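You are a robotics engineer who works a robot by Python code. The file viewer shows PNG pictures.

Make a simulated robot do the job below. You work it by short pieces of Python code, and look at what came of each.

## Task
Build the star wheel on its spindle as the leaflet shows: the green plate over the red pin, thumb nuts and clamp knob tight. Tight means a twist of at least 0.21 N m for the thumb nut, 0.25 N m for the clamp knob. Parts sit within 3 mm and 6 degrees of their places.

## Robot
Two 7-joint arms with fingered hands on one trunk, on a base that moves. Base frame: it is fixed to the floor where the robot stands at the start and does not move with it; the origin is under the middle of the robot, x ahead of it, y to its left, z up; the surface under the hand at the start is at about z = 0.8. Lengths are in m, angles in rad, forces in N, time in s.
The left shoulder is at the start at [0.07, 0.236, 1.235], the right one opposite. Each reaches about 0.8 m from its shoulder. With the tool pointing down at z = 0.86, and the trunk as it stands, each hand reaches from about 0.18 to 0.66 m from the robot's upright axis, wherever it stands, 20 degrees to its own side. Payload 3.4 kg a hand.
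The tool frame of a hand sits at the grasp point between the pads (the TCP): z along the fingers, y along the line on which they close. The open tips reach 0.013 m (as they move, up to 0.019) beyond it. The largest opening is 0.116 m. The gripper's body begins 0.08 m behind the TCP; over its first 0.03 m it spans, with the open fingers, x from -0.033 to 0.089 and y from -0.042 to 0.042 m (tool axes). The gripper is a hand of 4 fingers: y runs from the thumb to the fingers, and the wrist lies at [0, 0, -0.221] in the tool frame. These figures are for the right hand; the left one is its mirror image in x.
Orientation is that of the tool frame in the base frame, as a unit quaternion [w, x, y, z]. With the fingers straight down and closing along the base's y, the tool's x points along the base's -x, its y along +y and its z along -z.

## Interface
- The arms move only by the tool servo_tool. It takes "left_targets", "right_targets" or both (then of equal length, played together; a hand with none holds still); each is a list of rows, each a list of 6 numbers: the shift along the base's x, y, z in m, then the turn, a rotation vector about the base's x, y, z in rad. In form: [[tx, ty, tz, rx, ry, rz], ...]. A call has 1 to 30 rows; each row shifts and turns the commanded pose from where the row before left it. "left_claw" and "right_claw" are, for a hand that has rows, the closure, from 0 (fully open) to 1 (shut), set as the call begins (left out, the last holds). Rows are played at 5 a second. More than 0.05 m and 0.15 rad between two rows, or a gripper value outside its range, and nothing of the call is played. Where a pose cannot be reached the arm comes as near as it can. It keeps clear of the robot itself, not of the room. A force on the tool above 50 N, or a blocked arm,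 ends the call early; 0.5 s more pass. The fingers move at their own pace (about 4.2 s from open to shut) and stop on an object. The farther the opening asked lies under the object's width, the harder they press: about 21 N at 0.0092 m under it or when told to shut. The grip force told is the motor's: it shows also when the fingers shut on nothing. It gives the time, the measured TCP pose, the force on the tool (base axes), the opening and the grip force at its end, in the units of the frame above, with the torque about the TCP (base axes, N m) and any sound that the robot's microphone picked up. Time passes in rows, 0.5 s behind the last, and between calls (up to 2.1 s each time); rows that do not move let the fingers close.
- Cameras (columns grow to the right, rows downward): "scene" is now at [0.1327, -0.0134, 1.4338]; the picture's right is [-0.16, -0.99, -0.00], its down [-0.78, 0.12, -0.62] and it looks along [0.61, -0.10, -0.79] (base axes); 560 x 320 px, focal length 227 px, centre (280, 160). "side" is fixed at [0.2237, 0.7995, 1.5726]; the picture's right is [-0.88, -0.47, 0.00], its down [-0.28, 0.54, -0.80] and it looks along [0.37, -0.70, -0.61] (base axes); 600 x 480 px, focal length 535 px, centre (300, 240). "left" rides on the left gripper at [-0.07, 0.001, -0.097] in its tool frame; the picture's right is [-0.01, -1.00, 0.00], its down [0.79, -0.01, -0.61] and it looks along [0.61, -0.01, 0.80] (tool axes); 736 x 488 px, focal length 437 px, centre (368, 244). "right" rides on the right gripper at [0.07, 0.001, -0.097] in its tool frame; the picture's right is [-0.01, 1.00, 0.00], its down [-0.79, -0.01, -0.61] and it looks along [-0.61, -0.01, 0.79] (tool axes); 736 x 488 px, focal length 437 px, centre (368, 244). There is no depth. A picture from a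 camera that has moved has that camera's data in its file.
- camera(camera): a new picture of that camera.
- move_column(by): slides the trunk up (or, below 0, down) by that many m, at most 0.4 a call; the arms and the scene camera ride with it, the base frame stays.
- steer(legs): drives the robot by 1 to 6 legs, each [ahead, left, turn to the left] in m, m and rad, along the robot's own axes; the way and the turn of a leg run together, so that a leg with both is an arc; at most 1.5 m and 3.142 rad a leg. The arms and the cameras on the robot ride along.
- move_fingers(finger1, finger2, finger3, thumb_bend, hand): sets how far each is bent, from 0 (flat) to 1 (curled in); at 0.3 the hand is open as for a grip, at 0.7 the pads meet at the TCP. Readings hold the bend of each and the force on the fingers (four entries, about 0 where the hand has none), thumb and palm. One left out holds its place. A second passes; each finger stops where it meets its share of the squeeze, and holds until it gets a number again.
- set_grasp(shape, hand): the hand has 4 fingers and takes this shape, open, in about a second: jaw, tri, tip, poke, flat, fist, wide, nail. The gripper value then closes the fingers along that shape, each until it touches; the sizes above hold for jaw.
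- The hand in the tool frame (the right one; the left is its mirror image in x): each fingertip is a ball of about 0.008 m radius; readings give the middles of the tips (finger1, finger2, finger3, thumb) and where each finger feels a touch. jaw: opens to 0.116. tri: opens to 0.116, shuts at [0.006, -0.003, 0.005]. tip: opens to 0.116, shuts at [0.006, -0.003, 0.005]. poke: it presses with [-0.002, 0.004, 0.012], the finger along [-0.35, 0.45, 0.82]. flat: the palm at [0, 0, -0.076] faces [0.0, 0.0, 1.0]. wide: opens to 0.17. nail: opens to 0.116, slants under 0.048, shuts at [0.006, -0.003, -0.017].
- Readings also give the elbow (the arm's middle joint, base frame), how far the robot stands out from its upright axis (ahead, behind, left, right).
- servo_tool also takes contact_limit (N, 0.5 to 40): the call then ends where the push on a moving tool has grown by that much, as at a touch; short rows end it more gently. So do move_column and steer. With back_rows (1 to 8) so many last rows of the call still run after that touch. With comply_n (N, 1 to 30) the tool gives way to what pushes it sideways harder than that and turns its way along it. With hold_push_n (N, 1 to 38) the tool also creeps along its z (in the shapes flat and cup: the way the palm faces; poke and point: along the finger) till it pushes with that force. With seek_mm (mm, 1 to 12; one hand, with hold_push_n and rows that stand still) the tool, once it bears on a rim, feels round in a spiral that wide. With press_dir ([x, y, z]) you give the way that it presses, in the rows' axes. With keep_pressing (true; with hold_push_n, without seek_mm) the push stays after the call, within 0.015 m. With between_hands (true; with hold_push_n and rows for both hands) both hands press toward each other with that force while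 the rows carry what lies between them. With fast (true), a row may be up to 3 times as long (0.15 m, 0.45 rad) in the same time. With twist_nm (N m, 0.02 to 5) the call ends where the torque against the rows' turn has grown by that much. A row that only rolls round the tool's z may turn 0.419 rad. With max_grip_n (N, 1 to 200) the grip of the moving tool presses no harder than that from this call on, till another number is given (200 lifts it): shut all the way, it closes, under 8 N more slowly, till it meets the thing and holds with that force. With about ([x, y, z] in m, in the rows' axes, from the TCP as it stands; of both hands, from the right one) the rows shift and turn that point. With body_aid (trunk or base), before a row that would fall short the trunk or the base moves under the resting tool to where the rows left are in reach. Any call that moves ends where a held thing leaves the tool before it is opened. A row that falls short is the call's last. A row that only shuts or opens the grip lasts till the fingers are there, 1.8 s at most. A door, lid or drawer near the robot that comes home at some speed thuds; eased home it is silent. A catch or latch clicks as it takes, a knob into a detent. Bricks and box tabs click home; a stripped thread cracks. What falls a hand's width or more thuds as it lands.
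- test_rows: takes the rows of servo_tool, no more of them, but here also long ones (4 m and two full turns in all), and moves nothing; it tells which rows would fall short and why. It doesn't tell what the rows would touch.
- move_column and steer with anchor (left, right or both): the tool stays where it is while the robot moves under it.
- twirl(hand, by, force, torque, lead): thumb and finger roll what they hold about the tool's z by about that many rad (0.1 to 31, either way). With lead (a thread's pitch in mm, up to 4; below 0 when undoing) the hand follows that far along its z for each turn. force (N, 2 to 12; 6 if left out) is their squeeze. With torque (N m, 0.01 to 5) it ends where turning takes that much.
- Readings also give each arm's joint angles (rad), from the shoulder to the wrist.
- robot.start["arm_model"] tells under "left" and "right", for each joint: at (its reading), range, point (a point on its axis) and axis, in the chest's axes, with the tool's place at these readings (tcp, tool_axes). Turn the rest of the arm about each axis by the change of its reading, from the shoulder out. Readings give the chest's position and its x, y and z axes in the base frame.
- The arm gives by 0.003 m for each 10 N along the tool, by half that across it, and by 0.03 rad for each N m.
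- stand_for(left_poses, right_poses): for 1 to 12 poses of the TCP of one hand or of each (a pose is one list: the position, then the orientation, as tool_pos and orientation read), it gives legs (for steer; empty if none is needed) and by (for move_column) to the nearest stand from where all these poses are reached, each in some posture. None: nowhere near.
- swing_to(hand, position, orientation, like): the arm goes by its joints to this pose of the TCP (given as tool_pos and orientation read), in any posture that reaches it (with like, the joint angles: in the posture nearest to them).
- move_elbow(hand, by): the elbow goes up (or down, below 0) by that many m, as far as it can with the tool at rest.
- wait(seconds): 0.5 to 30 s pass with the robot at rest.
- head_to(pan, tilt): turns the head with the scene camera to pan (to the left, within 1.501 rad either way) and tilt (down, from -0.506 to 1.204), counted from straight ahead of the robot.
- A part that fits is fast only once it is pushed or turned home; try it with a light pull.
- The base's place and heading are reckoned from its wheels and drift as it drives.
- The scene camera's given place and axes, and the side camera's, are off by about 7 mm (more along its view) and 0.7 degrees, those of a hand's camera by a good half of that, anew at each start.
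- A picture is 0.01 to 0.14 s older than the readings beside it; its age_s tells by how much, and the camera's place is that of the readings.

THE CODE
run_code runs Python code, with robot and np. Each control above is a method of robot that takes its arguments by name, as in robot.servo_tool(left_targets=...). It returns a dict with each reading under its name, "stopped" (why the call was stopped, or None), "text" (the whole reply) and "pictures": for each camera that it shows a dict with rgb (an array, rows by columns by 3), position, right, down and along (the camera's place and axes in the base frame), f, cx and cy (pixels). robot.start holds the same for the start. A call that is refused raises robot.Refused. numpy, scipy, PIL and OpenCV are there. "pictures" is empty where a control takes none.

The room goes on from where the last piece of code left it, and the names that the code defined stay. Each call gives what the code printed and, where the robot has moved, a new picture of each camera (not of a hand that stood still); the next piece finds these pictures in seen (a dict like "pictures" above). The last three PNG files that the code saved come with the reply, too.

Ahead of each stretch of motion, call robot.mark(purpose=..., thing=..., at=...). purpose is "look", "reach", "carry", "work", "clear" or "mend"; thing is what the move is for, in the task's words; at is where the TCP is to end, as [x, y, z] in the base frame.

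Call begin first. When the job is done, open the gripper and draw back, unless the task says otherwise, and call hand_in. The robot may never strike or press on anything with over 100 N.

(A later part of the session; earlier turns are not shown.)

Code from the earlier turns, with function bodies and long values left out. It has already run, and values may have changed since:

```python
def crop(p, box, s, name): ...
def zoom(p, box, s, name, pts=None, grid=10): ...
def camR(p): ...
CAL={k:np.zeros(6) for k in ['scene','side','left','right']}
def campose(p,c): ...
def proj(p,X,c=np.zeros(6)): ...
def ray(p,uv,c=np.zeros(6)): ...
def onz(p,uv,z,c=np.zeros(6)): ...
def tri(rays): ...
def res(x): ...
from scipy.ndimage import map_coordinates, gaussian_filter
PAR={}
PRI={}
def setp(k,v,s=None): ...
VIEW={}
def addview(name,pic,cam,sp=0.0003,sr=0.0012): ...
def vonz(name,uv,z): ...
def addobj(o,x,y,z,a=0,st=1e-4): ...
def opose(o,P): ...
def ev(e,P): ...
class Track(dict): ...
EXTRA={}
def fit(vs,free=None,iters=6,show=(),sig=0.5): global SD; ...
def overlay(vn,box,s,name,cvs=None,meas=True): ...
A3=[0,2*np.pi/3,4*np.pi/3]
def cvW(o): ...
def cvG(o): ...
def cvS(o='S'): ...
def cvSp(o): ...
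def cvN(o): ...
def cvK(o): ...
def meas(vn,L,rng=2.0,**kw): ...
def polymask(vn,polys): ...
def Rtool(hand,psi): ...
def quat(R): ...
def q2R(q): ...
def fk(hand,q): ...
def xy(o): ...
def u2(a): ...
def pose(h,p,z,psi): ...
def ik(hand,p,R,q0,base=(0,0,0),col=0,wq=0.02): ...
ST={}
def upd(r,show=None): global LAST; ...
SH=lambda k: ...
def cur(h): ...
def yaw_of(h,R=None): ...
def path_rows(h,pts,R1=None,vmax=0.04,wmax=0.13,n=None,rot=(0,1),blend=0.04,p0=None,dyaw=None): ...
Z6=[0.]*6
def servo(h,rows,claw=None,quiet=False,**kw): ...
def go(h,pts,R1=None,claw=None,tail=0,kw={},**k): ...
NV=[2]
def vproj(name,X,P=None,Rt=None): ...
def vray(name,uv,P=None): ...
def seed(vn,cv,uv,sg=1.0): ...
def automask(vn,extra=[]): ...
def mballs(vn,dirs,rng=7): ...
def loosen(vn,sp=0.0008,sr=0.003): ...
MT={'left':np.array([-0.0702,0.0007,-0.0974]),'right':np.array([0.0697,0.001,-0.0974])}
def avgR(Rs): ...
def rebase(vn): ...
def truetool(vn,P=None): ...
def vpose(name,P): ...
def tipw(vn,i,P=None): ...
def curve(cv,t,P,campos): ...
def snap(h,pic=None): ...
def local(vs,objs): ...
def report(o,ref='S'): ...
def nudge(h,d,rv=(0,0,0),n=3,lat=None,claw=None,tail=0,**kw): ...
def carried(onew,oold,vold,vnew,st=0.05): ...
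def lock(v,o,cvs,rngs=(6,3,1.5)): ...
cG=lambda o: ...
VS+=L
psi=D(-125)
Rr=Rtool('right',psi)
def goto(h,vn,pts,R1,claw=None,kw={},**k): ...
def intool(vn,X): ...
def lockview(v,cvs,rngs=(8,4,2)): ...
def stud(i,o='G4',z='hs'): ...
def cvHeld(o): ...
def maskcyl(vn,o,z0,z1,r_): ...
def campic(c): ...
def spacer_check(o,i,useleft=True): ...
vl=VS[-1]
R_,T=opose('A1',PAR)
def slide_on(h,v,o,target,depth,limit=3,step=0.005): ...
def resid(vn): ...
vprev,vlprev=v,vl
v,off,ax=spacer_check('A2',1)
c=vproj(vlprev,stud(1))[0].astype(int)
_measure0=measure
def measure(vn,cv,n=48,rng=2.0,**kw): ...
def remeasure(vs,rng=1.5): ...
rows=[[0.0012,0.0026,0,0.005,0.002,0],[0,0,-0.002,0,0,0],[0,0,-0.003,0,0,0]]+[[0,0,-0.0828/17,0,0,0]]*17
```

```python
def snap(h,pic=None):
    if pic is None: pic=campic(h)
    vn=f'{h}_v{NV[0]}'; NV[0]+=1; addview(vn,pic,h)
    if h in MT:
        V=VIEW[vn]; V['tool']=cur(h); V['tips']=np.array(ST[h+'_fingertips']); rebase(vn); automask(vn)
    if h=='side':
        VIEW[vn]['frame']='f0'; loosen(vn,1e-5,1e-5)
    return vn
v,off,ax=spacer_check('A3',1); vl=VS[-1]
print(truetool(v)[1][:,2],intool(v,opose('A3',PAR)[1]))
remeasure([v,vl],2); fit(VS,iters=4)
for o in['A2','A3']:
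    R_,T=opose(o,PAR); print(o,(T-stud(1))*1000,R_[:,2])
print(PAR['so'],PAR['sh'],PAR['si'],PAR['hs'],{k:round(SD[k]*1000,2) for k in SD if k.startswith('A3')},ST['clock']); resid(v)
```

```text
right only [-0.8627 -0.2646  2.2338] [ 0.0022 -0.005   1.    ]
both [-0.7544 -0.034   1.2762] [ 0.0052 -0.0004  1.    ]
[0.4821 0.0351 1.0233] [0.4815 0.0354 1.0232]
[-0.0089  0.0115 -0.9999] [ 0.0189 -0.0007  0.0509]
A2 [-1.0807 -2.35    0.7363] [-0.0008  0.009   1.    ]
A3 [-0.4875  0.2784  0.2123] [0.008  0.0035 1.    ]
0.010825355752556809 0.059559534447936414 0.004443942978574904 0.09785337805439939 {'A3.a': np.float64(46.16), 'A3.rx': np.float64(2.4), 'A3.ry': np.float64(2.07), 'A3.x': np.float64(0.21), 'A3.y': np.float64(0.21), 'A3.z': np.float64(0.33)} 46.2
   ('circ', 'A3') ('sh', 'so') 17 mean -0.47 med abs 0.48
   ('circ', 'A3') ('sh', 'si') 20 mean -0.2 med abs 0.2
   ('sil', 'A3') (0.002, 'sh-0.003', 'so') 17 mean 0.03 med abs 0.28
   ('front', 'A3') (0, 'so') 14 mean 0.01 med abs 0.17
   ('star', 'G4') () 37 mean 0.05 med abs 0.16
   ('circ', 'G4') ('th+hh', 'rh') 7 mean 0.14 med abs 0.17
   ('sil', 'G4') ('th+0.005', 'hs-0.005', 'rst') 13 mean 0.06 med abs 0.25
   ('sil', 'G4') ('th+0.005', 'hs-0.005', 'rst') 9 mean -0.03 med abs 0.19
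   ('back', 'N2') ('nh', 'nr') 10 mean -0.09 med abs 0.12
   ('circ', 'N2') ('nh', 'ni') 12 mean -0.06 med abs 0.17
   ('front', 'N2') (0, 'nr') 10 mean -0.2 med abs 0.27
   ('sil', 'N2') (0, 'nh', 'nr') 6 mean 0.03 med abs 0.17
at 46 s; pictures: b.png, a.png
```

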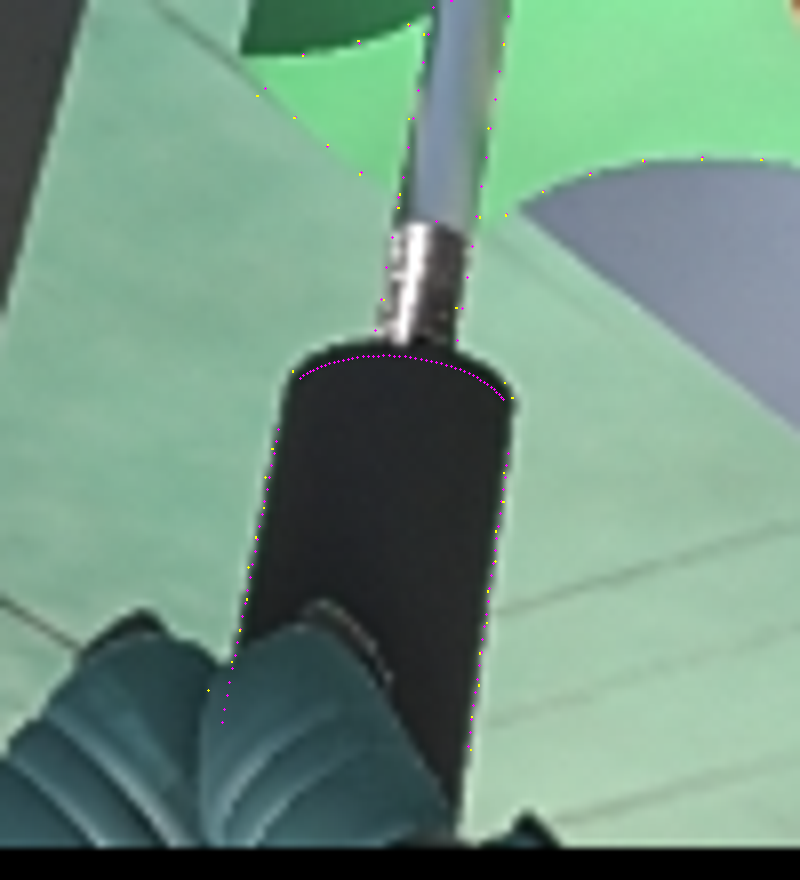

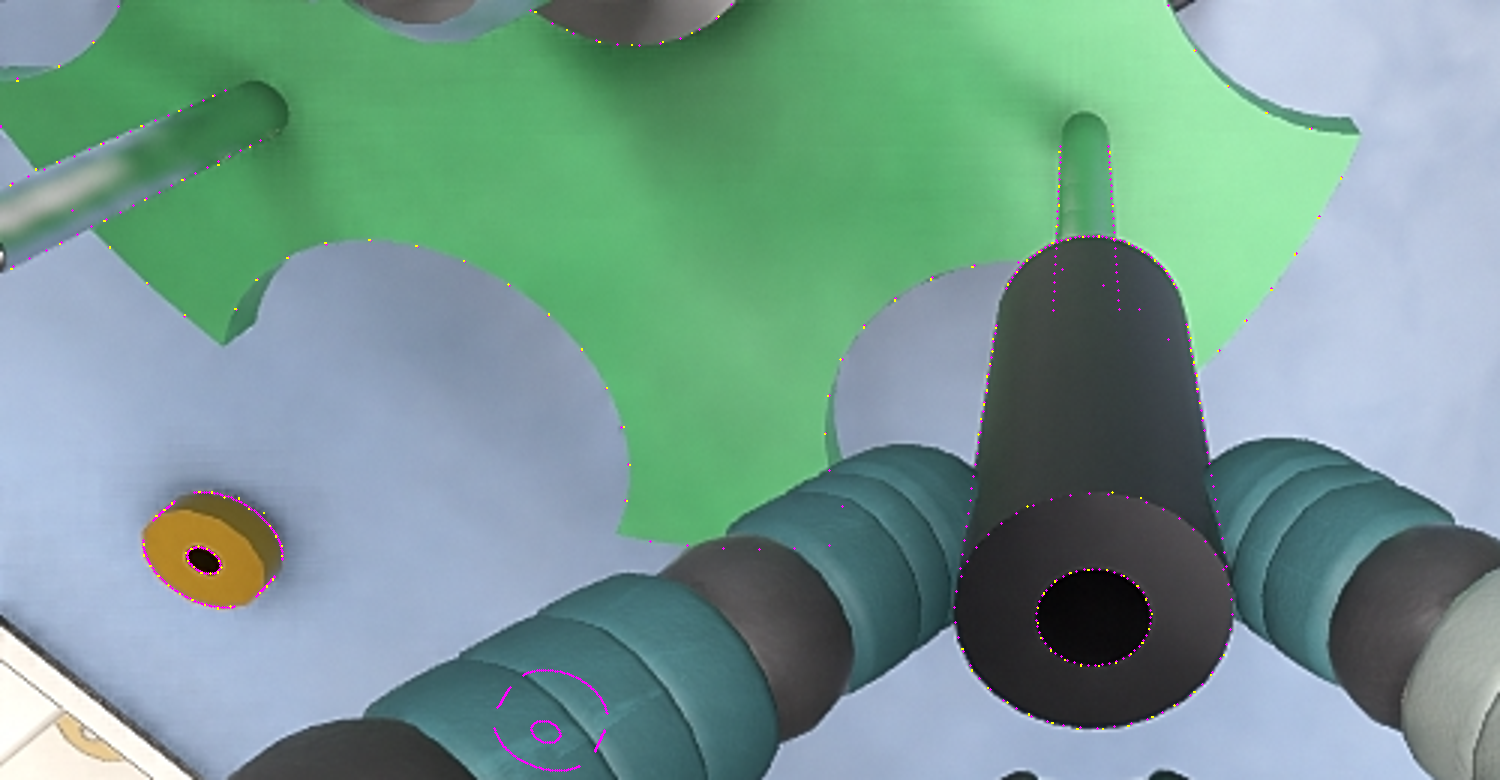

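```python
def contrast(vn,m):
    V=VIEW[vn]; g=V['img'].mean(2)
    f=lambda Q: map_coordinates(g,[Q[:,1]-.5,Q[:,0]-.5],order=1,mode='nearest')
    a,b=f(m['q']+1.5*m['N']),f(m['q']-1.5*m['N']); return (a-b)/(a+b+1e-6)
for c in CAL: setp(c+'b',0,0.5)
def fit(vs,free=None,iters=6,show=(),sig=0.5):
    blocks=[]
    for vn in vs:
        V=VIEW[vn]
        for cv,m in V['meas'].items():
            if len(m['t']):
                if 'c' not in m: m['c']=contrast(vn,m)
                def f(P,vn=vn,cv=cv,m=m,bk=V['cam']+'b'):
                    Rt=vpose(vn,P); return (((vproj(vn,curve(cv,m['t'],P,Rt[1]),P,Rt)-m['q'])*m['N']).sum(1)-P[bk]*m['c'])/sig
                blocks.append((f,True,m['kw']['w']))
        for cv,(uv,sg) in V['pts'].items():
            def f(P,vn=vn,cv=cv,uv=uv,sg=sg):
                Rt=vpose(vn,P); return (vproj(vn,curve(cv,[0],P,Rt[1]),P,Rt)[0]-uv)/sg
            blocks.append((f,False,1))
    used=[]
    for f,_,_ in blocks:
        T=Track(PAR); f(T); used.append(T.used)
    keys=sorted(set().union(*used))
    if free is not None: keys=[k for k in keys if free(k)]
    for f in EXTRA.values():
        T=Track(PAR); f(T)
        if T.used&set(keys): blocks.append((f,False,1)); used.append(T.used)
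    ix={k:i for i,k in enumerate(keys)}
    for it in range(iters):
        A=np.zeros((len(keys),)*2); b=np.zeros(len(keys)); allr=[]
        for (f,rob,w0),u in zip(blocks,used):
            r=np.atleast_1d(f(PAR)); ks=[k for k in u if k in ix]
            if rob: allr+=list(r)
            if not ks: continue
            J=np.zeros((len(r),len(ks)))
            for i,k in enumerate(ks):
                v=PAR[k]; PAR[k]=v+1e-6; J[:,i]=(f(PAR)-r)/1e-6; PAR[k]=v
            w=w0/(1+(r/1.0)**2) if rob else 1/np.sqrt(1+(r/3)**2)
            I=[ix[k] for k in ks]; A[np.ix_(I,I)]+=J.T@(J*w[:,None]); b[I]+=J.T@(w*r)
        for k in keys:
            m,sg=PRI[k]; A[ix[k],ix[k]]+=1/sg**2; b[ix[k]]+=(PAR[k]-m)/sg**2
        d=-np.linalg.solve(A,b)
        for k in keys: PAR[k]=float(PAR[k]+d[ix[k]])
    C=np.sqrt(np.diag(np.linalg.inv(A))); global SD; SD={k:C[ix[k]] for k in keys}
    if show:
        if allr: print('edges',len(allr),'median px',round(float(np.median(np.abs(allr)))*sig,3))
        print('  '.join(f'{k}={PAR[k]:.4f}({SD[k]*1000:.1f})' for k in keys if show(k)))
DIM=lambda k:'_v' not in k and '.' not in k
import time; t0=time.time()
measure(vl,('front','A3',0,0,0,'so'),24,4); measure(VS[-3],('front','A2',0,0,0,'so'),24,4)
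fit(VS,iters=6,show=DIM); print(time.time()-t0)
for o in['A2','A3']:
    R_,T=opose(o,PAR); print(o,(T-stud(1))*1000,R_[:,2])
resid(v); resid(vl)
c=vproj(vl,stud(1))[0].astype(int); overlay(vl,(c[0]-30,c[1]-40,c[0]+30,c[1]+40),12,'b.png')
```

```text
edges 5947 median px 0.164
Rc=0.1120(0.1)  Ro=0.1199(0.1)  ba=-0.0042(3.3)  bh=0.0079(0.2)  bw=0.0701(0.1)  f0a=-0.0020(1.3)  f0x=0.0010(0.6)  f0y=0.0002(0.7)  hf=0.0676(0.5)  hh=0.0201(0.0)  hpin=0.0191(0.6)  hs=0.0978(0.4)  hsh=0.1674(0.3)  htip=0.1890(0.5)  kh=0.0319(0.3)  kl=0.0015(0.1)  kr=0.0238(0.1)  left0=-0.0004(0.2)  left1=0.0009(0.2)  left2=0.0051(0.3)  left3=-0.0017(0.6)  left4=-0.0017(0.7)  left5=0.0005(0.7)  leftb=0.4425(58.8)  leftf=0.0004(0.6)  leftk=0.0000(0.5)  nh=0.0106(0.1)  ni=0.0043(0.1)  nr=0.0146(0.0)  rb=0.0129(0.0)  rball=0.0077(0.0)  rh=0.0239(0.0)  right0=0.0002(0.2)  right1=-0.0042(0.2)  right2=-0.0004(0.3)  right3=0.0038(0.8)  right4=-0.0013(0.8)  right5=0.0042(0.8)  rightb=0.3697(50.7)  rightf=0.0006(0.6)  rightk=0.0001(0.4)  rk=0.0051(0.3)  rp=0.0369(0.0)  rph=0.0057(0.0)  rpin=0.0420(0.0)  rpn=0.0049(0.1)  rptop=0.0026(0.0)  rs=0.0780(0.1)  rsh=0.0047(0.1)  rsho=0.0100(0.1)  rsp=0.0125(0.0)  rst=0.0040(0.0)  rtip=0.0049(0.0)  rtop=0.0040(0.0)  scene0=0.0081(0.6)  scene1=0.0002(0.8)  scene2=0.0158(0.7)  scene3=0.0045(1.8)  scene4=-0.0083(1.6)  scene5=-0.0044(1.6)  sceneb=0.6079(55.8)  scenef=-0.0002(0.7)  scenek=0.0000(0.5)  sh=0.0600(0.2)  si=0.0046(0.0)  side0=0.0043(1.5)  side1=-0.0000(0.9)  side2=-0.0002(1.2)  side3=-0.0028(0.7)  side4=0.0053(1.2)  side5=-0.0041(1.0)  sideb=0.3341(67.5)  sidef=0.0000(0.7)  sidek=-0.0000(0.5)  so=0.0110(0.0)  th=0.0094(0.2)  tz=0.8036(0.3)
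4.961909532546997
A2 [-0.9018 -2.1514  0.5194] [-0.0031  0.0048  1.    ]
A3 [-0.3105  0.4772 -0.0131] [ 0.0056 -0.0005  1.    ]
   ('circ', 'A3') ('sh', 'so') 17 mean 0.16 med abs 0.23
   ('circ', 'A3') ('sh', 'si') 20 mean 0.3 med abs 0.29
   ('sil', 'A3') (0.002, 'sh-0.003', 'so') 17 mean 0.04 med abs 0.16
   ('front', 'A3') (0, 'so') 14 mean 0.13 med abs 0.2
   ('star', 'G4') () 37 mean -0.03 med abs 0.17
   ('circ', 'G4') ('th+hh', 'rh') 7 mean 0.09 med abs 0.16
   ('sil', 'G4') ('th+0.005', 'hs-0.005', 'rst') 13 mean 0.04 med abs 0.23
   ('sil', 'G4') ('th+0.005', 'hs-0.005', 'rst') 9 mean -0.03 med abs 0.17
   ('back', 'N2') ('nh', 'nr') 10 mean 0.02 med abs 0.1
   ('circ', 'N2') ('nh', 'ni') 12 mean 0.23 med abs 0.2
   ('front', 'N2') (0, 'nr') 10 mean -0.08 med abs 0.33
   ('sil', 'N2') (0, 'nh', 'nr') 6 mean 0.04 med abs 0.09
   ('star', 'G4') () 94 mean -0.06 med abs 0.18
   ('circ', 'G4') ('th+hh', 'rh') 26 mean -0.12 med abs 0.18
   ('sil', 'G4') ('th+0.005', 'hs-0.005', 'rst') 15 mean 0.1 med abs 0.29
   ('sil', 'G4') ('th+0.005', 'hs-0.005', 'rst') 15 mean -0.13 med abs 0.29
   ('sil', 'G4') ('th+0.005', 'hs-0.005', 'rst') 5 mean 0.47 med abs 1.11
   ('back', 'N1') ('nh', 'nr') 4 mean -0.12 med abs 0.36
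   ('circ', 'N1') ('nh', 'ni') 12 mean 0.31 med abs 0.36
   ('front', 'N1') (0, 'nr') 8 mean 0.09 med abs 0.23
   ('sil', 'N1') (0, 'nh', 'nr') 6 mean 0.12 med abs 0.44
   ('sil', 'A3') (0.002, 0.03, 'so') 18 mean -0.01 med abs 0.16
   ('front', 'A3') (0, 'so') 24 mean 0.12 med abs 0.33
at 46 s; pictures: b.png
```

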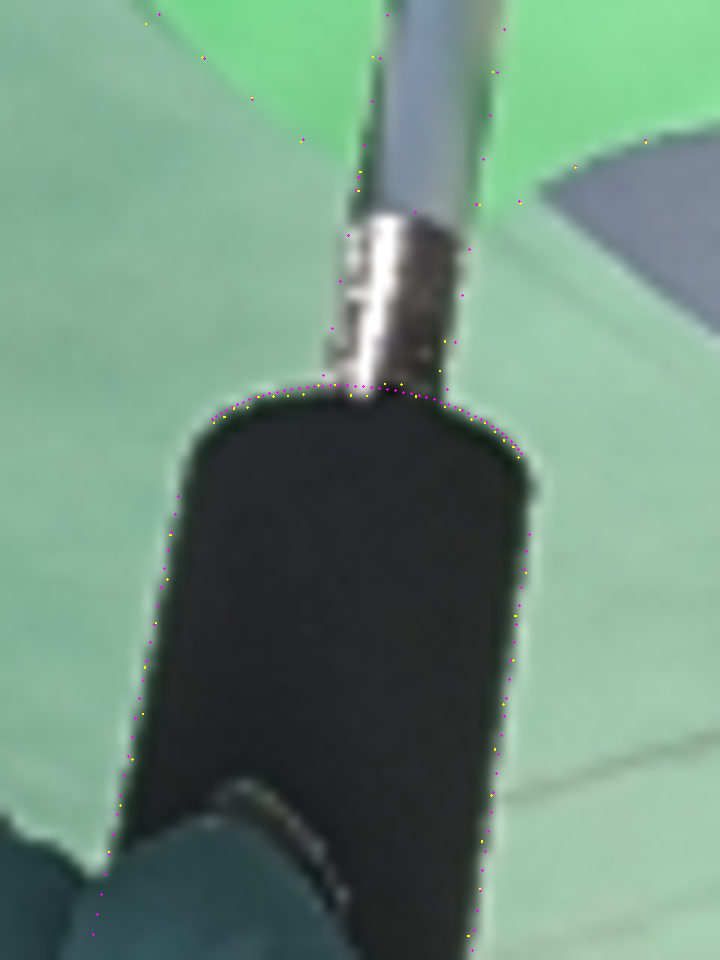

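```python
for k,val in [('so',0.011),('sh',0.060),('th',0.010),('hh',0.020),('rs',0.078),('Ro',0.120),('Rc',0.112),('rh',0.024)]: setp(k,val,0.00003)
rows=[[0.0003,-0.0005,0.0003,0,0,0],[0,0,-0.0005,0,0,0],[0,0,-0.002,0,0,0],[0,0,-0.003,0,0,0]]+[[0,0,-0.082/17,0,0,0]]*17
r=servo('right',rows,contact_limit=4)
```

```text
t 50.9 stop: None | pos [0.4833, 0.0354, 0.9361] q [0.0, -0.462, 0.887, 0.007] F [-0.5, 0.2, -0.4] T [-0.01, -0.01, 0.0] w 0.0124 g 9.6 ff [10.1, 0.1, 0.0, 0.0, 10.1, 0.0] q [1.442, 0.019, -1.709, 1.777, -1.728, 1.443, 2.388]
  >> ["right joints allow a turn about the tool's z of: [0.873, -5.411]"]
at 51 s; pictures: scene, right, side
```

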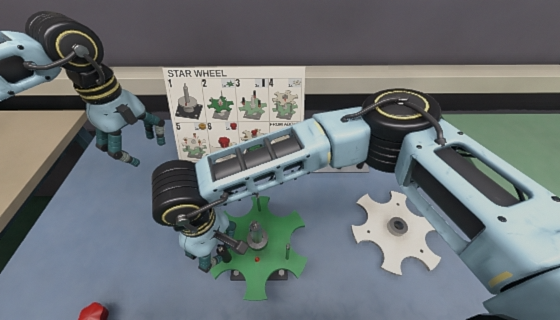

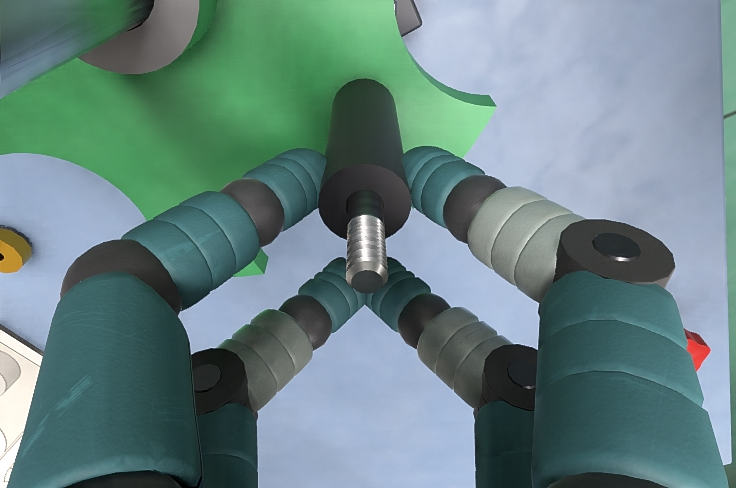

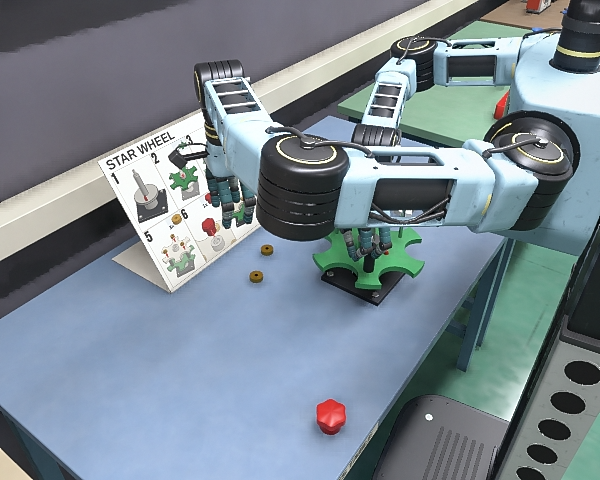

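```python
v=snap('right',seen['right']); p,R=truetool(v); addobj('A4',*(p+R@np.array([0.0185,-0.0005,0.052])),st=0.05)
automask(v,[[(343,190),(388,190),(392,295),(342,295)]]); lock(v,'A4',cvHeld('A4'),(6,3,1.5)); maskcyl(v,'A4',0,0.09,0.012); lockview(v,cG('G4')[:2],(6,3,1.5))
setp('rstop',0.003,0.0005); VIEW[v]['mask']=None; measure(v,('circ','G4','rs',A3[1],'hs','rstop'),20,4); measure(v,('sil','G4','rs',A3[1],'hs-0.018','hs-0.002','rst'),16,4)
VS.append(v); fit(VS,iters=4); print((opose('A4',PAR)[1]-stud(1,z='th'))*1000,PAR['hs'],PAR['rstop'],stud(1))
overlay(v,(335,180,400,300),10,'a.png',cvs=[('circ','G4','rs',A3[1],'hs','rstop')]+[('front','G4','rs',A3[1],f'hs-{k*0.005}','rst') for k in range(1,5)])
robot.mark(purpose='clear',thing='spacer',at=[p[0],p[1],1.03])
r=servo('right',[Z6]*2,0.70)
p,R=cur('right'); b=xy('B')-0.019*u2(psi); ztop=PAR['tz']+PAR['rk']+PAR['sh']
robot.mark(purpose='reach',thing='spacer',at=[b[0],b[1],ztop-0.007])
r=goto('right',v,[[p[0],p[1],1.04],[0.62,-0.15,1.04],[*b,0.96],[*b,ztop-0.007]],Rr,vmax=0.04,blend=[0.035,0.06,0.04])
```

```text
[0.4395 0.4748 0.3758] 0.09853249550916475 0.002976448584631768 [0.472  0.0197 0.971 ]
t 52.3 stop: None | pos [0.4832, 0.0352, 0.9362] q [0.0, -0.462, 0.887, 0.007] F [0.0, 0.3, 0.2] T [0.01, 0.03, 0.0] w 0.0358 g 0.1 ff [0.0, 0.0, 0.1, 0.1, 0.1, 0.0] q [1.442, 0.019, -1.709, 1.777, -1.726, 1.445, 2.388]
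  >> ['left_mean force: [0.09, -0.15, 0.36]', 'right_mean force: [0.01, 0.39, -0.25]', "right joints allow a turn about the tool's z of: [0.873, -5.411]"]
t 57.7 stop: None | pos [0.7457, -0.3225, 0.8626] q [0.0, -0.462, 0.887, 0.001] F [-0.1, 0.4, 0.0] T [-0.02, 0.0, 0.03] w 0.0359 g 0.2 ff [0.0, 0.0, 0.1, 0.0, 0.0, 0.1] q [1.283, 0.639, -1.578, 1.1, -1.698, 1.304, 1.091]
  >> ["right joints allow a turn about the tool's z of: [1.92, -4.014]"]
at 58 s; pictures: scene, right, side, a.png
```

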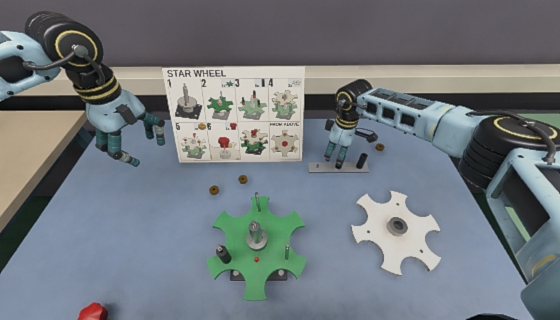

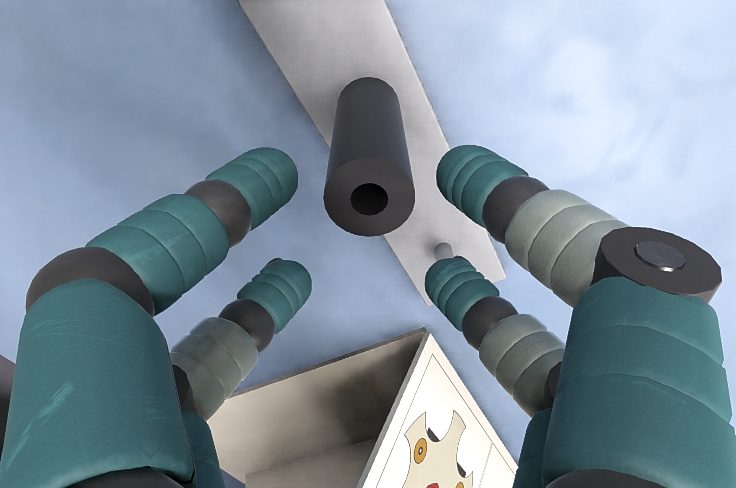

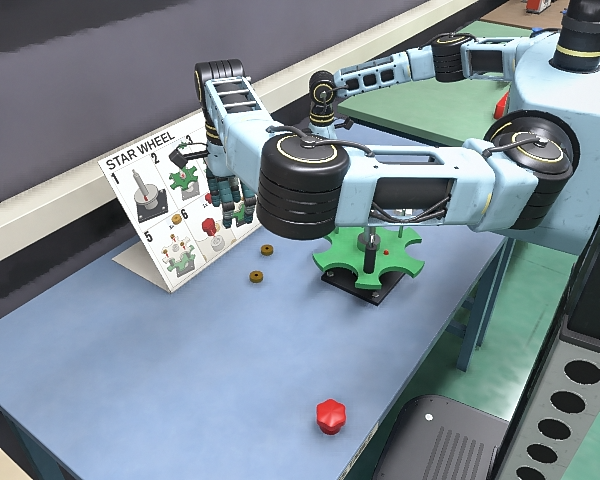

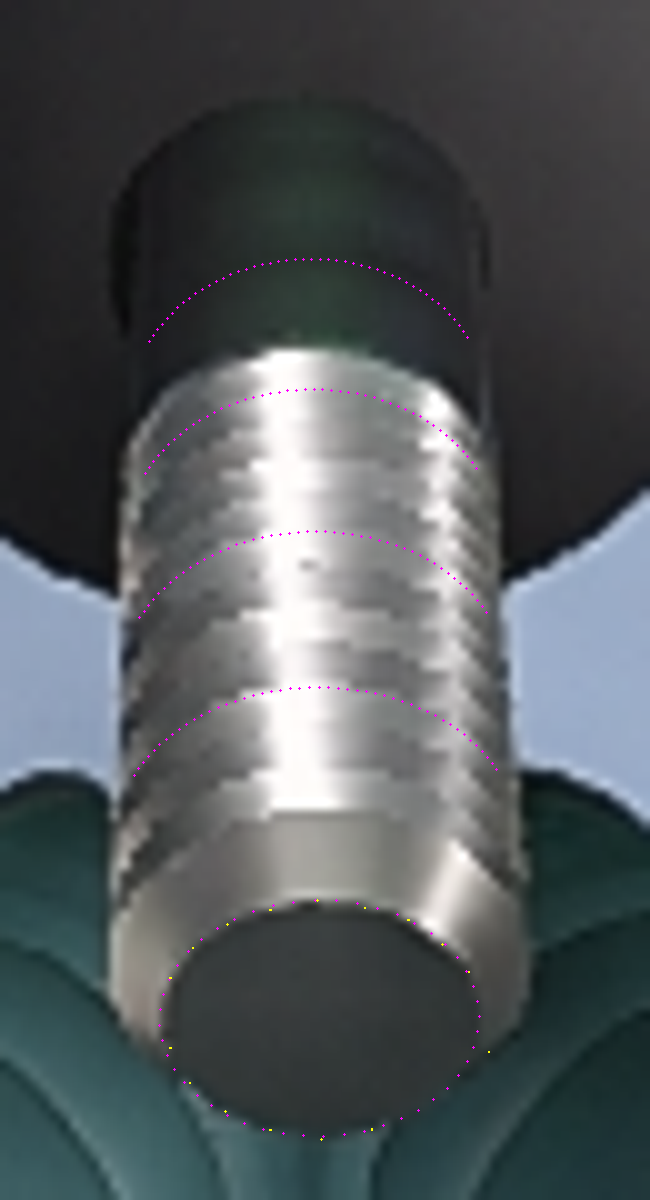

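```python
def pick_spacer(o,i):
    v=snap('right',seen['right']); lock(v,o,cvSp(o),(8,4,2)); VS.append(v); fit(VS,iters=3)
    top=np.r_[xy(o),PAR['tz']+PAR['rk']+PAR['sh']]; e=intool(v,top); print(e)
    d=truetool(v)[1]@np.array([e[0]-0.019,e[1]+0.0003,0]); assert np.linalg.norm(d)<0.004
    r=servo('right',[[d[0],d[1],0,0,0,0]]+[Z6]*4,1.0,max_grip_n=10); print(ST['right_fingertips'])
    assert ST['right_finger forces'][0]>2
    st=stud(i); b=st[:2]-(Rr@np.array([0.0185,-0.0006,0]))[:2]; p=truetool(v)[0]+np.r_[d[:2],0]
    robot.mark(purpose='carry',thing='spacer',at=[b[0],b[1],0.936]); m=0.45*p[:2]+0.55*b
    return go('right',[[p[0],p[1],0.95],[*m,1.06],[*b,1.06],[*b,st[2]+0.057]],Rr@truetool(v)[1].T@cur('right')[1],p0=p,vmax=0.035,blend=[0.04,0.06,0.03])
r=pick_spacer('B',0)
def spacer_check(o,i,useleft=True):
    v=snap('right'); p,R=truetool(v); b=p+R@np.array([0.0185,-0.0005,0.0525]); addobj(o,*b,st=0.05)
    lock(v,o,cvHeld(o),(7,3,1.5)); maskcyl(v,o,0,0.06,0.012); lockview(v,cG('G4')+cvN('N1')+cvN('N2'),(6,3,1.5)); L=[v]
    fit(L,local(L,[o])); R_,T=opose(o,PAR); print('right only',(T-stud(i))*1000,R_[:,2])
    if useleft:
        vl=snap('left'); L.append(vl); c_=cG('G4'); lockview(vl,c_[:2]+[c_[2+i]]+cvN('N1'),(4,1.5))
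        meas(vl,[(('sil',o,0,0,0.002,0.03,'so'),20),(('front',o,0,0,0,'so'),24)],3); fit(L,local(L,[o])); R_,T=opose(o,PAR); print('both',(T-stud(i))*1000,R_[:,2])
        c=vproj(vl,stud(i))[0].astype(int); overlay(vl,(c[0]-50,c[1]-50,c[0]+50,c[1]+60),8,'b.png')
    overlay(v,(0,0,736,330),2,'a.png'); VS.extend(L); print(truetool(v)[0],VIEW[v]['tool'][0])
    return v,T-stud(i),R_[:,2]
v,off,ax=spacer_check('B1',0)
```

```text
[ 0.0185  0.0009 -0.0058]
t 59.2 stop: None | pos [0.7437, -0.3214, 0.8625] q [0.001, -0.462, 0.887, 0.001] F [-0.4, 0.5, 0.1] T [-0.02, 0.01, 0.0] w 0.014 g 1.3 ff [0.2, 0.0, 0.0, 0.1, 0.2, 0.0] q [1.281, 0.639, -1.58, 1.108, -1.7, 1.304, 1.098]
  >> ['left_mean force: [0.26, -0.1, -0.11]', 'right_mean force: [0.01, 0.06, -0.09]', "right joints allow a turn about the tool's z of: [1.92, -4.014]"]
[[0.0193, 0.0175, 0.0047], [-0.0187, 0.0092, 0.0059], [-0.0186, -0.0117, 0.0057], [0.0189, -0.0178, 0.0047]]
Traceback (most recent call last):
  File "code41", line 11, in <module>
    r=pick_spacer('B',0)
  File "code41", line 7, in pick_spacer
    assert ST['right_finger forces'][0]>2
           ^^^^^^^^^^^^^^^^^^^^^^^^^^^^^^
AssertionError
at 59 s; pictures: scene, right, side
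```

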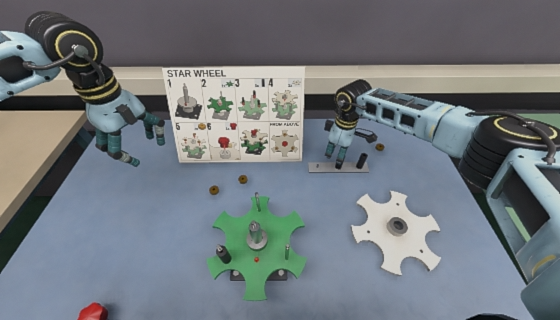

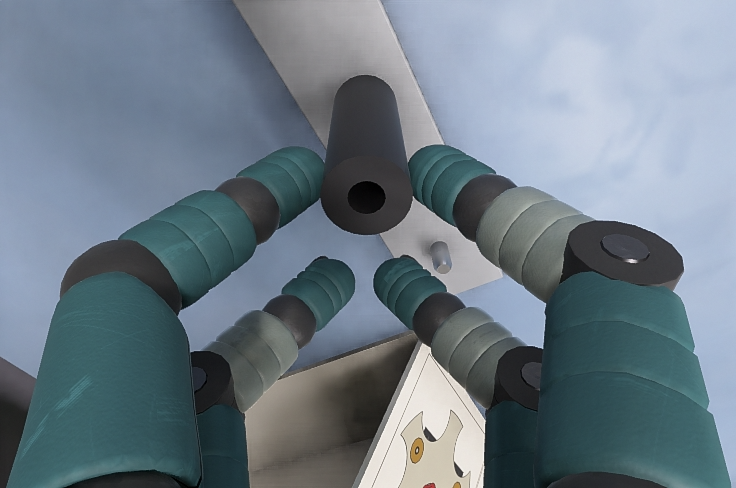

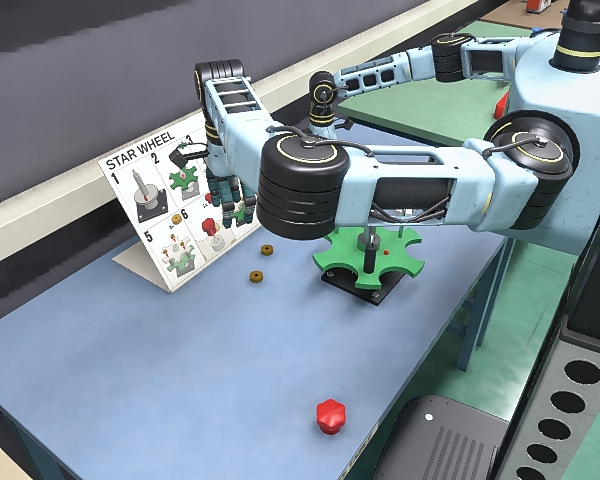

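```python
def spacer_check(o,i,useleft=True):
    v=snap('right'); p,R=truetool(v); b=p+R@np.array([0.0190,-0.0003,0.053]); addobj(o,*b,st=0.05)
    lock(v,o,cvHeld(o),(8,4,1.5)); maskcyl(v,o,0,0.06,0.012); lockview(v,cG('G4')+cvN('N1')+cvN('N2'),(6,3,1.5)); L=[v]
    fit(L,local(L,[o])); R_,T=opose(o,PAR); print('right only',(T-stud(i))*1000,R_[:,2])
    if useleft:
        vl=snap('left'); L.append(vl); c_=cG('G4'); lockview(vl,c_[:2]+[c_[2+i]]+cvN('N1'),(4,1.5))
        meas(vl,[(('sil',o,0,0,0.002,0.03,'so'),20),(('front',o,0,0,0,'so'),24)],3); fit(L,local(L,[o])); R_,T=opose(o,PAR); print('both',(T-stud(i))*1000,R_[:,2])
        c=vproj(vl,stud(i))[0].astype(int); overlay(vl,(c[0]-50,c[1]-50,c[0]+50,c[1]+60),8,'b.png')
    overlay(v,(0,0,736,330),2,'a.png'); VS.extend(L); print(truetool(v)[0],VIEW[v]['tool'][0])
    return v,T-stud(i),R_[:,2]
def carry_spacer(o,i):
    v=snap('right'); print(ST['right_finger forces']); p,R=truetool(v); addobj(o+'0',*(p+R@np.array([0.0190,-0.0003,0.053])),st=0.02); lock(v,o+'0',cvHeld(o+'0'),(8,4,1.5))
    e=intool(v,opose(o+'0',PAR)[1]); print(e); st=stud(i); b=st-Rr@e
    robot.mark(purpose='carry',thing='spacer',at=[b[0],b[1],0.936]); m=0.45*p[:2]+0.55*b[:2]
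    rows=path_rows('right',[[p[0],p[1],0.94],[*m,1.06],[*b[:2],1.06],[*b[:2],b[2]+0.005]],Rr@R.T@cur('right')[1],p0=p,vmax=0.035,blend=[0.04,0.06,0.03])
    return servo('right',([Z6]*2 if ST['right_finger forces'][0]<4 else [])+rows)
r=carry_spacer('B',0)
v,off,ax=spacer_check('B1',0)
```

```text
[0.2, 0.0, 0.0, 0.1, 0.2, 0.0]
[ 0.0192 -0.0004  0.054 ]
t 64.4 stop: None | pos [0.5874, -0.047, 1.0298] q [0.001, -0.462, 0.887, 0.001] F [0.5, 0.7, -0.2] T [0.01, -0.01, 0.01] w 0.0136 g 9.4 ff [8.6, 0.0, 0.0, 0.1, 8.6, 0.0] q [1.599, 0.291, -1.534, 1.717, -1.543, 1.607, 2.04]
  >> ["right joints allow a turn about the tool's z of: [0.873, -4.887]"]
right only [-0.3212  0.4992  6.1042] [-0.0195  0.0123  0.9997]
both [-0.2947  0.519   5.9678] [-0.019   0.013   0.9997]
[ 0.5882 -0.0467  1.03  ] [ 0.5874 -0.0466  1.0303]
at 64 s; pictures: scene, right, side, b.png, a.png
```

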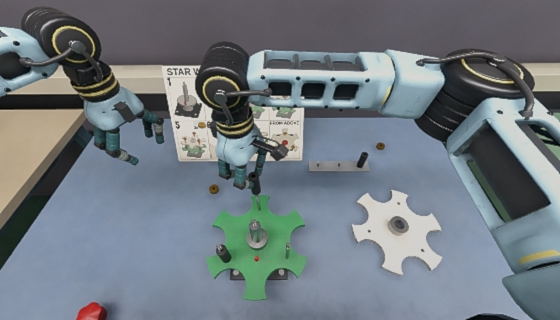

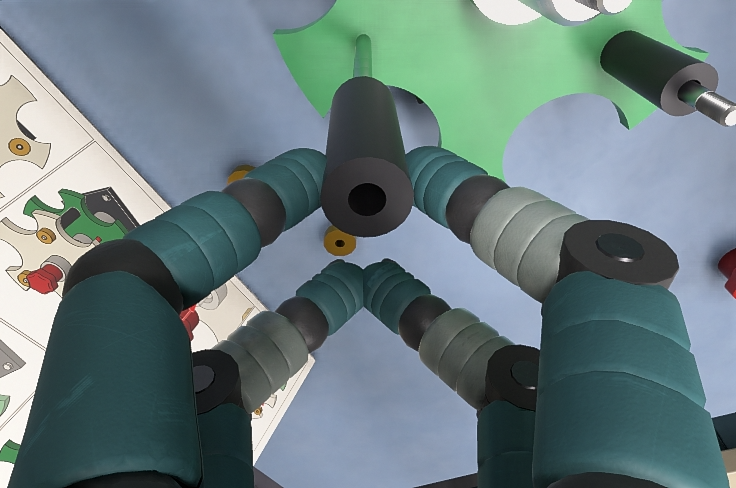

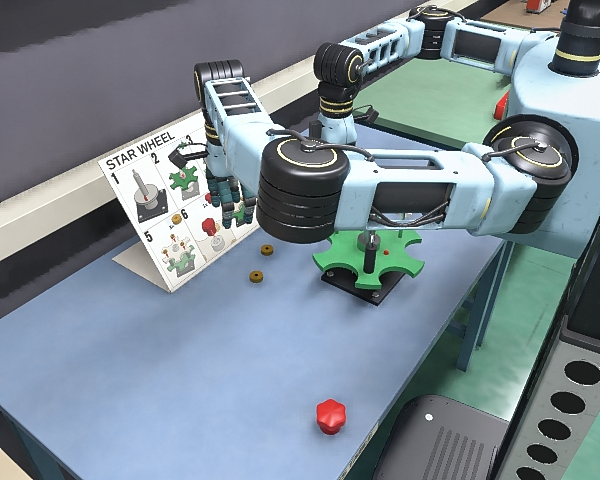

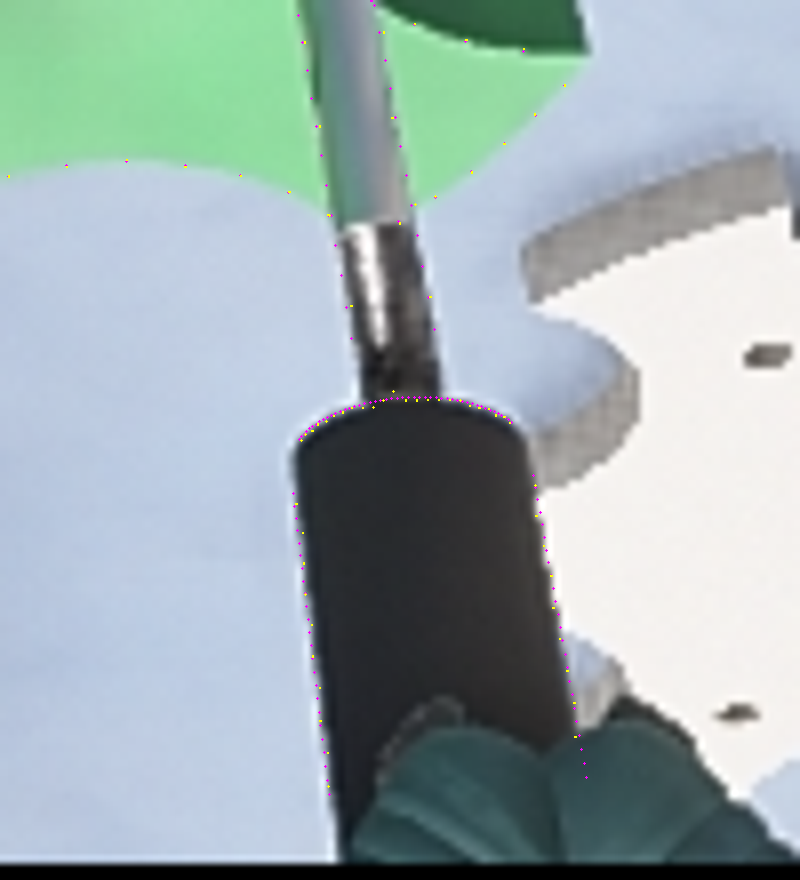

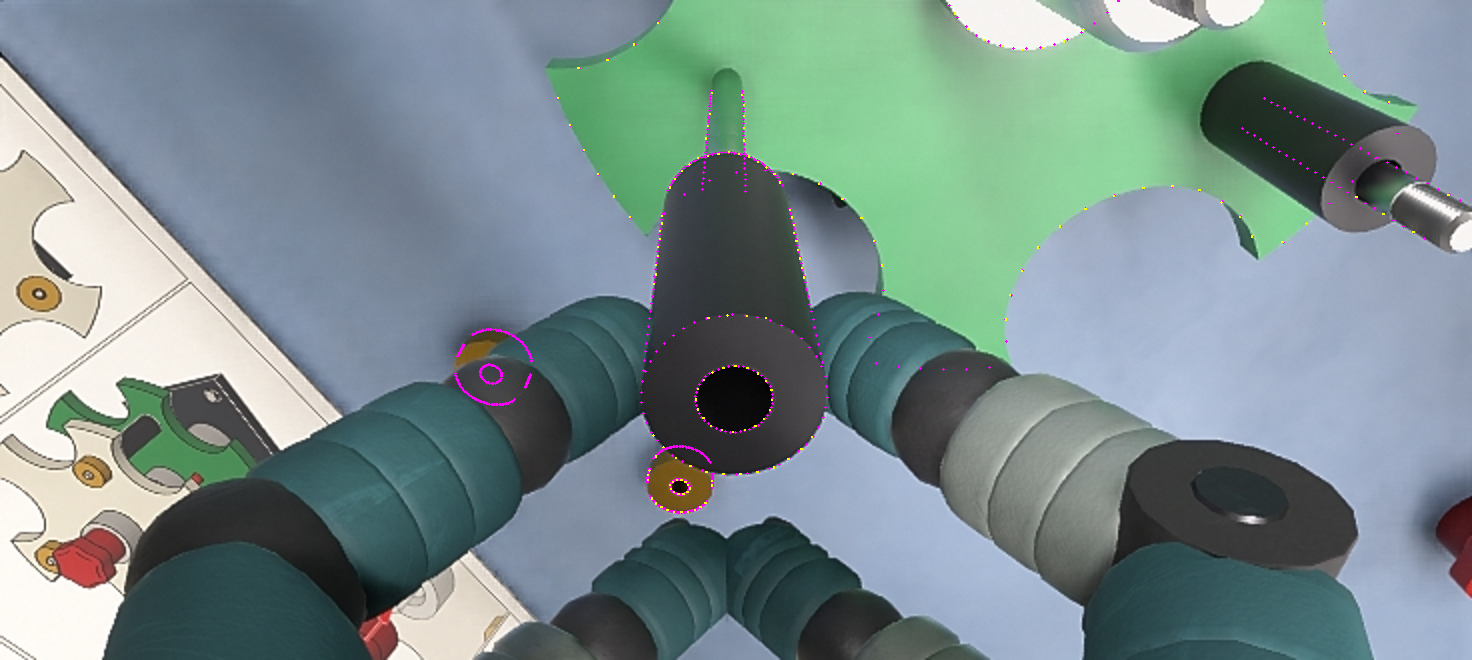

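```python
def slide_on(h,v,o,target,depth,limit=4,step=0.005):
    R_,T=opose(o,PAR); ax=R_[:,2]; rv=np.cross(ax,[0,0,1]); p=truetool(v)[0]
    d=target-(T+np.cross(rv,T-p)); gap=-d[2]
    rows=[[d[0],d[1],-(gap-0.003),*rv],[0,0,-0.002,0,0,0],[0,0,-0.002,0,0,0],[0,0,-0.003,0,0,0]]
    n=int(np.ceil((depth-0.004)/step)); rows+=[[0,0,-(depth-0.004)/n,0,0,0]]*n
    return servo(h,rows,contact_limit=limit)
r=slide_on('right',v,'B1',stud(0),PAR['hs']-PAR['th']-0.0005)
```

```text
t 69.0 stop: None | pos [0.5894, -0.0484, 0.9358] q [-0.004, -0.461, 0.887, 0.009] F [0.1, 0.3, -0.2] T [0.02, 0.05, -0.01] w 0.0136 g 9.4 ff [8.9, 0.1, 0.1, 0.1, 8.5, 0.1] q [1.447, 0.291, -1.656, 1.677, -1.688, 1.454, 2.009]
  >> ["right joints allow a turn about the tool's z of: [1.047, -4.887]"]
at 69 s; pictures: scene, right, side
```

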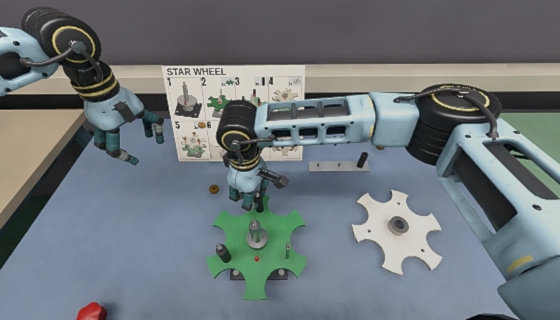

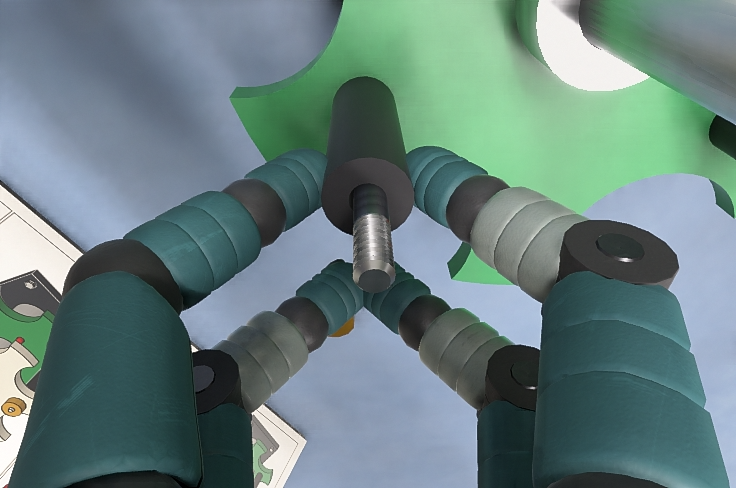

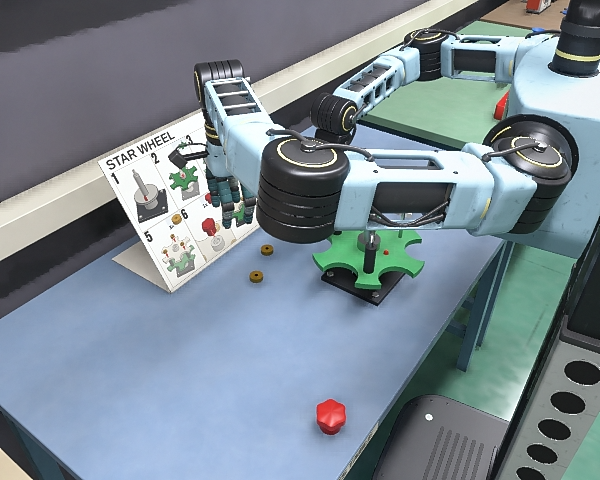

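```python
def seated_check(o,i):
    v=snap('right'); p,R=truetool(v); addobj(o,*(p+R@np.array([0.0188,-0.0003,0.053])),st=0.05)
    automask(v,[[(343,190),(392,190),(398,295),(342,295)]]); lock(v,o,cvHeld(o),(8,4,1.5)); maskcyl(v,o,0,0.09,0.012); lockview(v,cG('G4')[:2],(6,3,1.5))
    VIEW[v]['mask']=None; measure(v,('circ','G4','rs',A3[i],'hs','rstop'),20,4); measure(v,('sil','G4','rs',A3[i],'hs-0.018','hs-0.002','rst'),16,4)
    VS.append(v); fit(VS,iters=3); print('spacer foot vs plate mm',(opose(o,PAR)[1]-stud(i,z='th'))*1000); return v
v=seated_check('B2',0); p,R=truetool(v)
robot.mark(purpose='clear',thing='spacer',at=[p[0],p[1],1.02])
r=servo('right',[Z6]*2,0.70)
b=xy('C')-0.019*u2(psi); ztop=PAR['tz']+PAR['rk']+PAR['sh']
robot.mark(purpose='reach',thing='spacer',at=[b[0],b[1],ztop-0.007])
r=goto('right',v,[[p[0],p[1],1.035],[*b,0.97],[*b,ztop-0.007]],Rr,vmax=0.04,blend=[0.035,0.05])
```

```text
spacer foot vs plate mm [ 0.4641 -0.4673 -0.0462]
t 70.2 stop: None | pos [0.5894, -0.0485, 0.9359] q [-0.004, -0.462, 0.887, 0.008] F [0.3, -0.2, 0.3] T [-0.01, 0.02, -0.02] w 0.0368 g 0.1 ff [0.1, 0.0, 0.0, 0.1, 0.0, 0.1] q [1.447, 0.291, -1.656, 1.677, -1.688, 1.452, 2.009]
  >> ['left_mean force: [-0.1, -0.32, -0.04]', 'right_mean force: [-0.07, 0.06, -0.26]', "right joints allow a turn about the tool's z of: [1.047, -4.887]"]
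t 75.1 stop: None | pos [0.7342, -0.3914, 0.8608] q [0.003, -0.46, 0.888, 0.003] F [-0.4, 0.6, 0.2] T [0.0, 0.05, 0.02] w 0.0367 g 0.1 ff [0.0, 0.0, 0.0, 0.1, 0.1, 0.1] q [1.306, 0.787, -1.613, 1.124, -1.639, 1.276, 0.969]
  >> ["right joints allow a turn about the tool's z of: [1.92, -3.84]"]
at 75 s; pictures: scene, right, side
```

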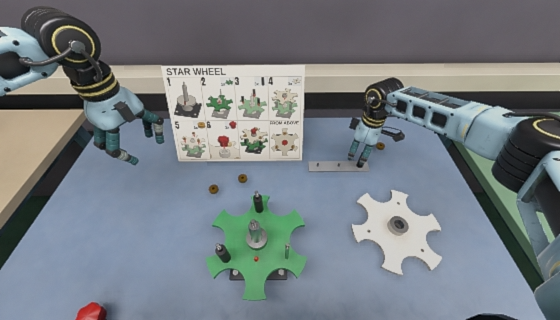

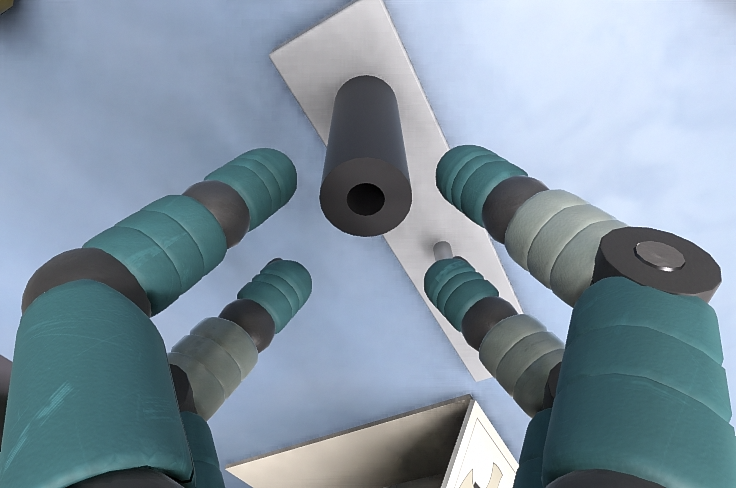

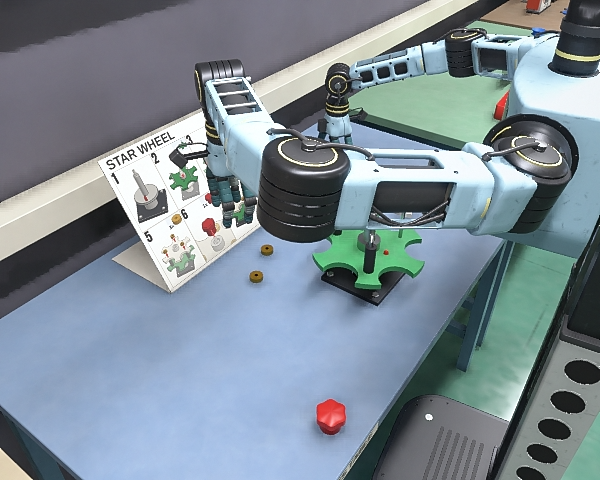

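```python
v=snap('right'); lock(v,'C',cvSp('C'),(8,4,2)); VS.append(v); fit(VS,iters=2)
e=intool(v,np.r_[xy('C'),PAR['tz']+PAR['rk']+PAR['sh']]); print(e); d=truetool(v)[1]@np.array([e[0]-0.019,e[1]+0.0001,0]); assert np.linalg.norm(d)<0.004
r=servo('right',[[d[0],d[1],0,0,0,0]]+[Z6]*6,1.0,max_grip_n=10)
if ST['right_finger forces'][0]>2:
    r=carry_spacer('C',2)
    v,off,ax=spacer_check('C1',2,useleft=False)
```

```text
[ 0.0189 -0.     -0.0066]
t 78.6 stop: None | pos [0.7338, -0.3921, 0.8621] q [0.003, -0.46, 0.888, 0.003] F [-0.8, 0.1, 0.7] T [0.0, 0.0, 0.03] w 0.0141 g 9.9 ff [8.1, 0.1, 0.0, 0.0, 8.1, 0.0] q [1.306, 0.789, -1.613, 1.131, -1.639, 1.276, 0.97]
  >> ['left_mean force: [-0.01, 0.05, -0.12]', 'right_mean force: [0.09, 0.15, 0.0]', "right joints allow a turn about the tool's z of: [1.92, -3.84]"]
[8.1, 0.1, 0.0, 0.0, 8.1, 0.0]
[ 0.0192 -0.0015  0.0525]
t 83.9 stop: None | pos [0.4635, -0.0964, 1.0277] q [0.001, -0.463, 0.886, -0.003] F [0.0, 0.7, 0.0] T [0.01, -0.02, -0.02] w 0.014 g 9.9 ff [7.5, 0.0, 0.0, 0.0, 7.6, 0.0] q [1.613, 0.506, -1.538, 2.286, -1.517, 1.592, 2.393]
  >> ["right joints allow a turn about the tool's z of: [0.524, -5.236]"]
right only [ 1.7583 -0.8346  3.4664] [0.0069 0.0156 0.9999]
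[ 0.4641 -0.0978  1.0279] [ 0.4635 -0.0969  1.0276]
at 84 s; pictures: scene, right, side, a.png
```

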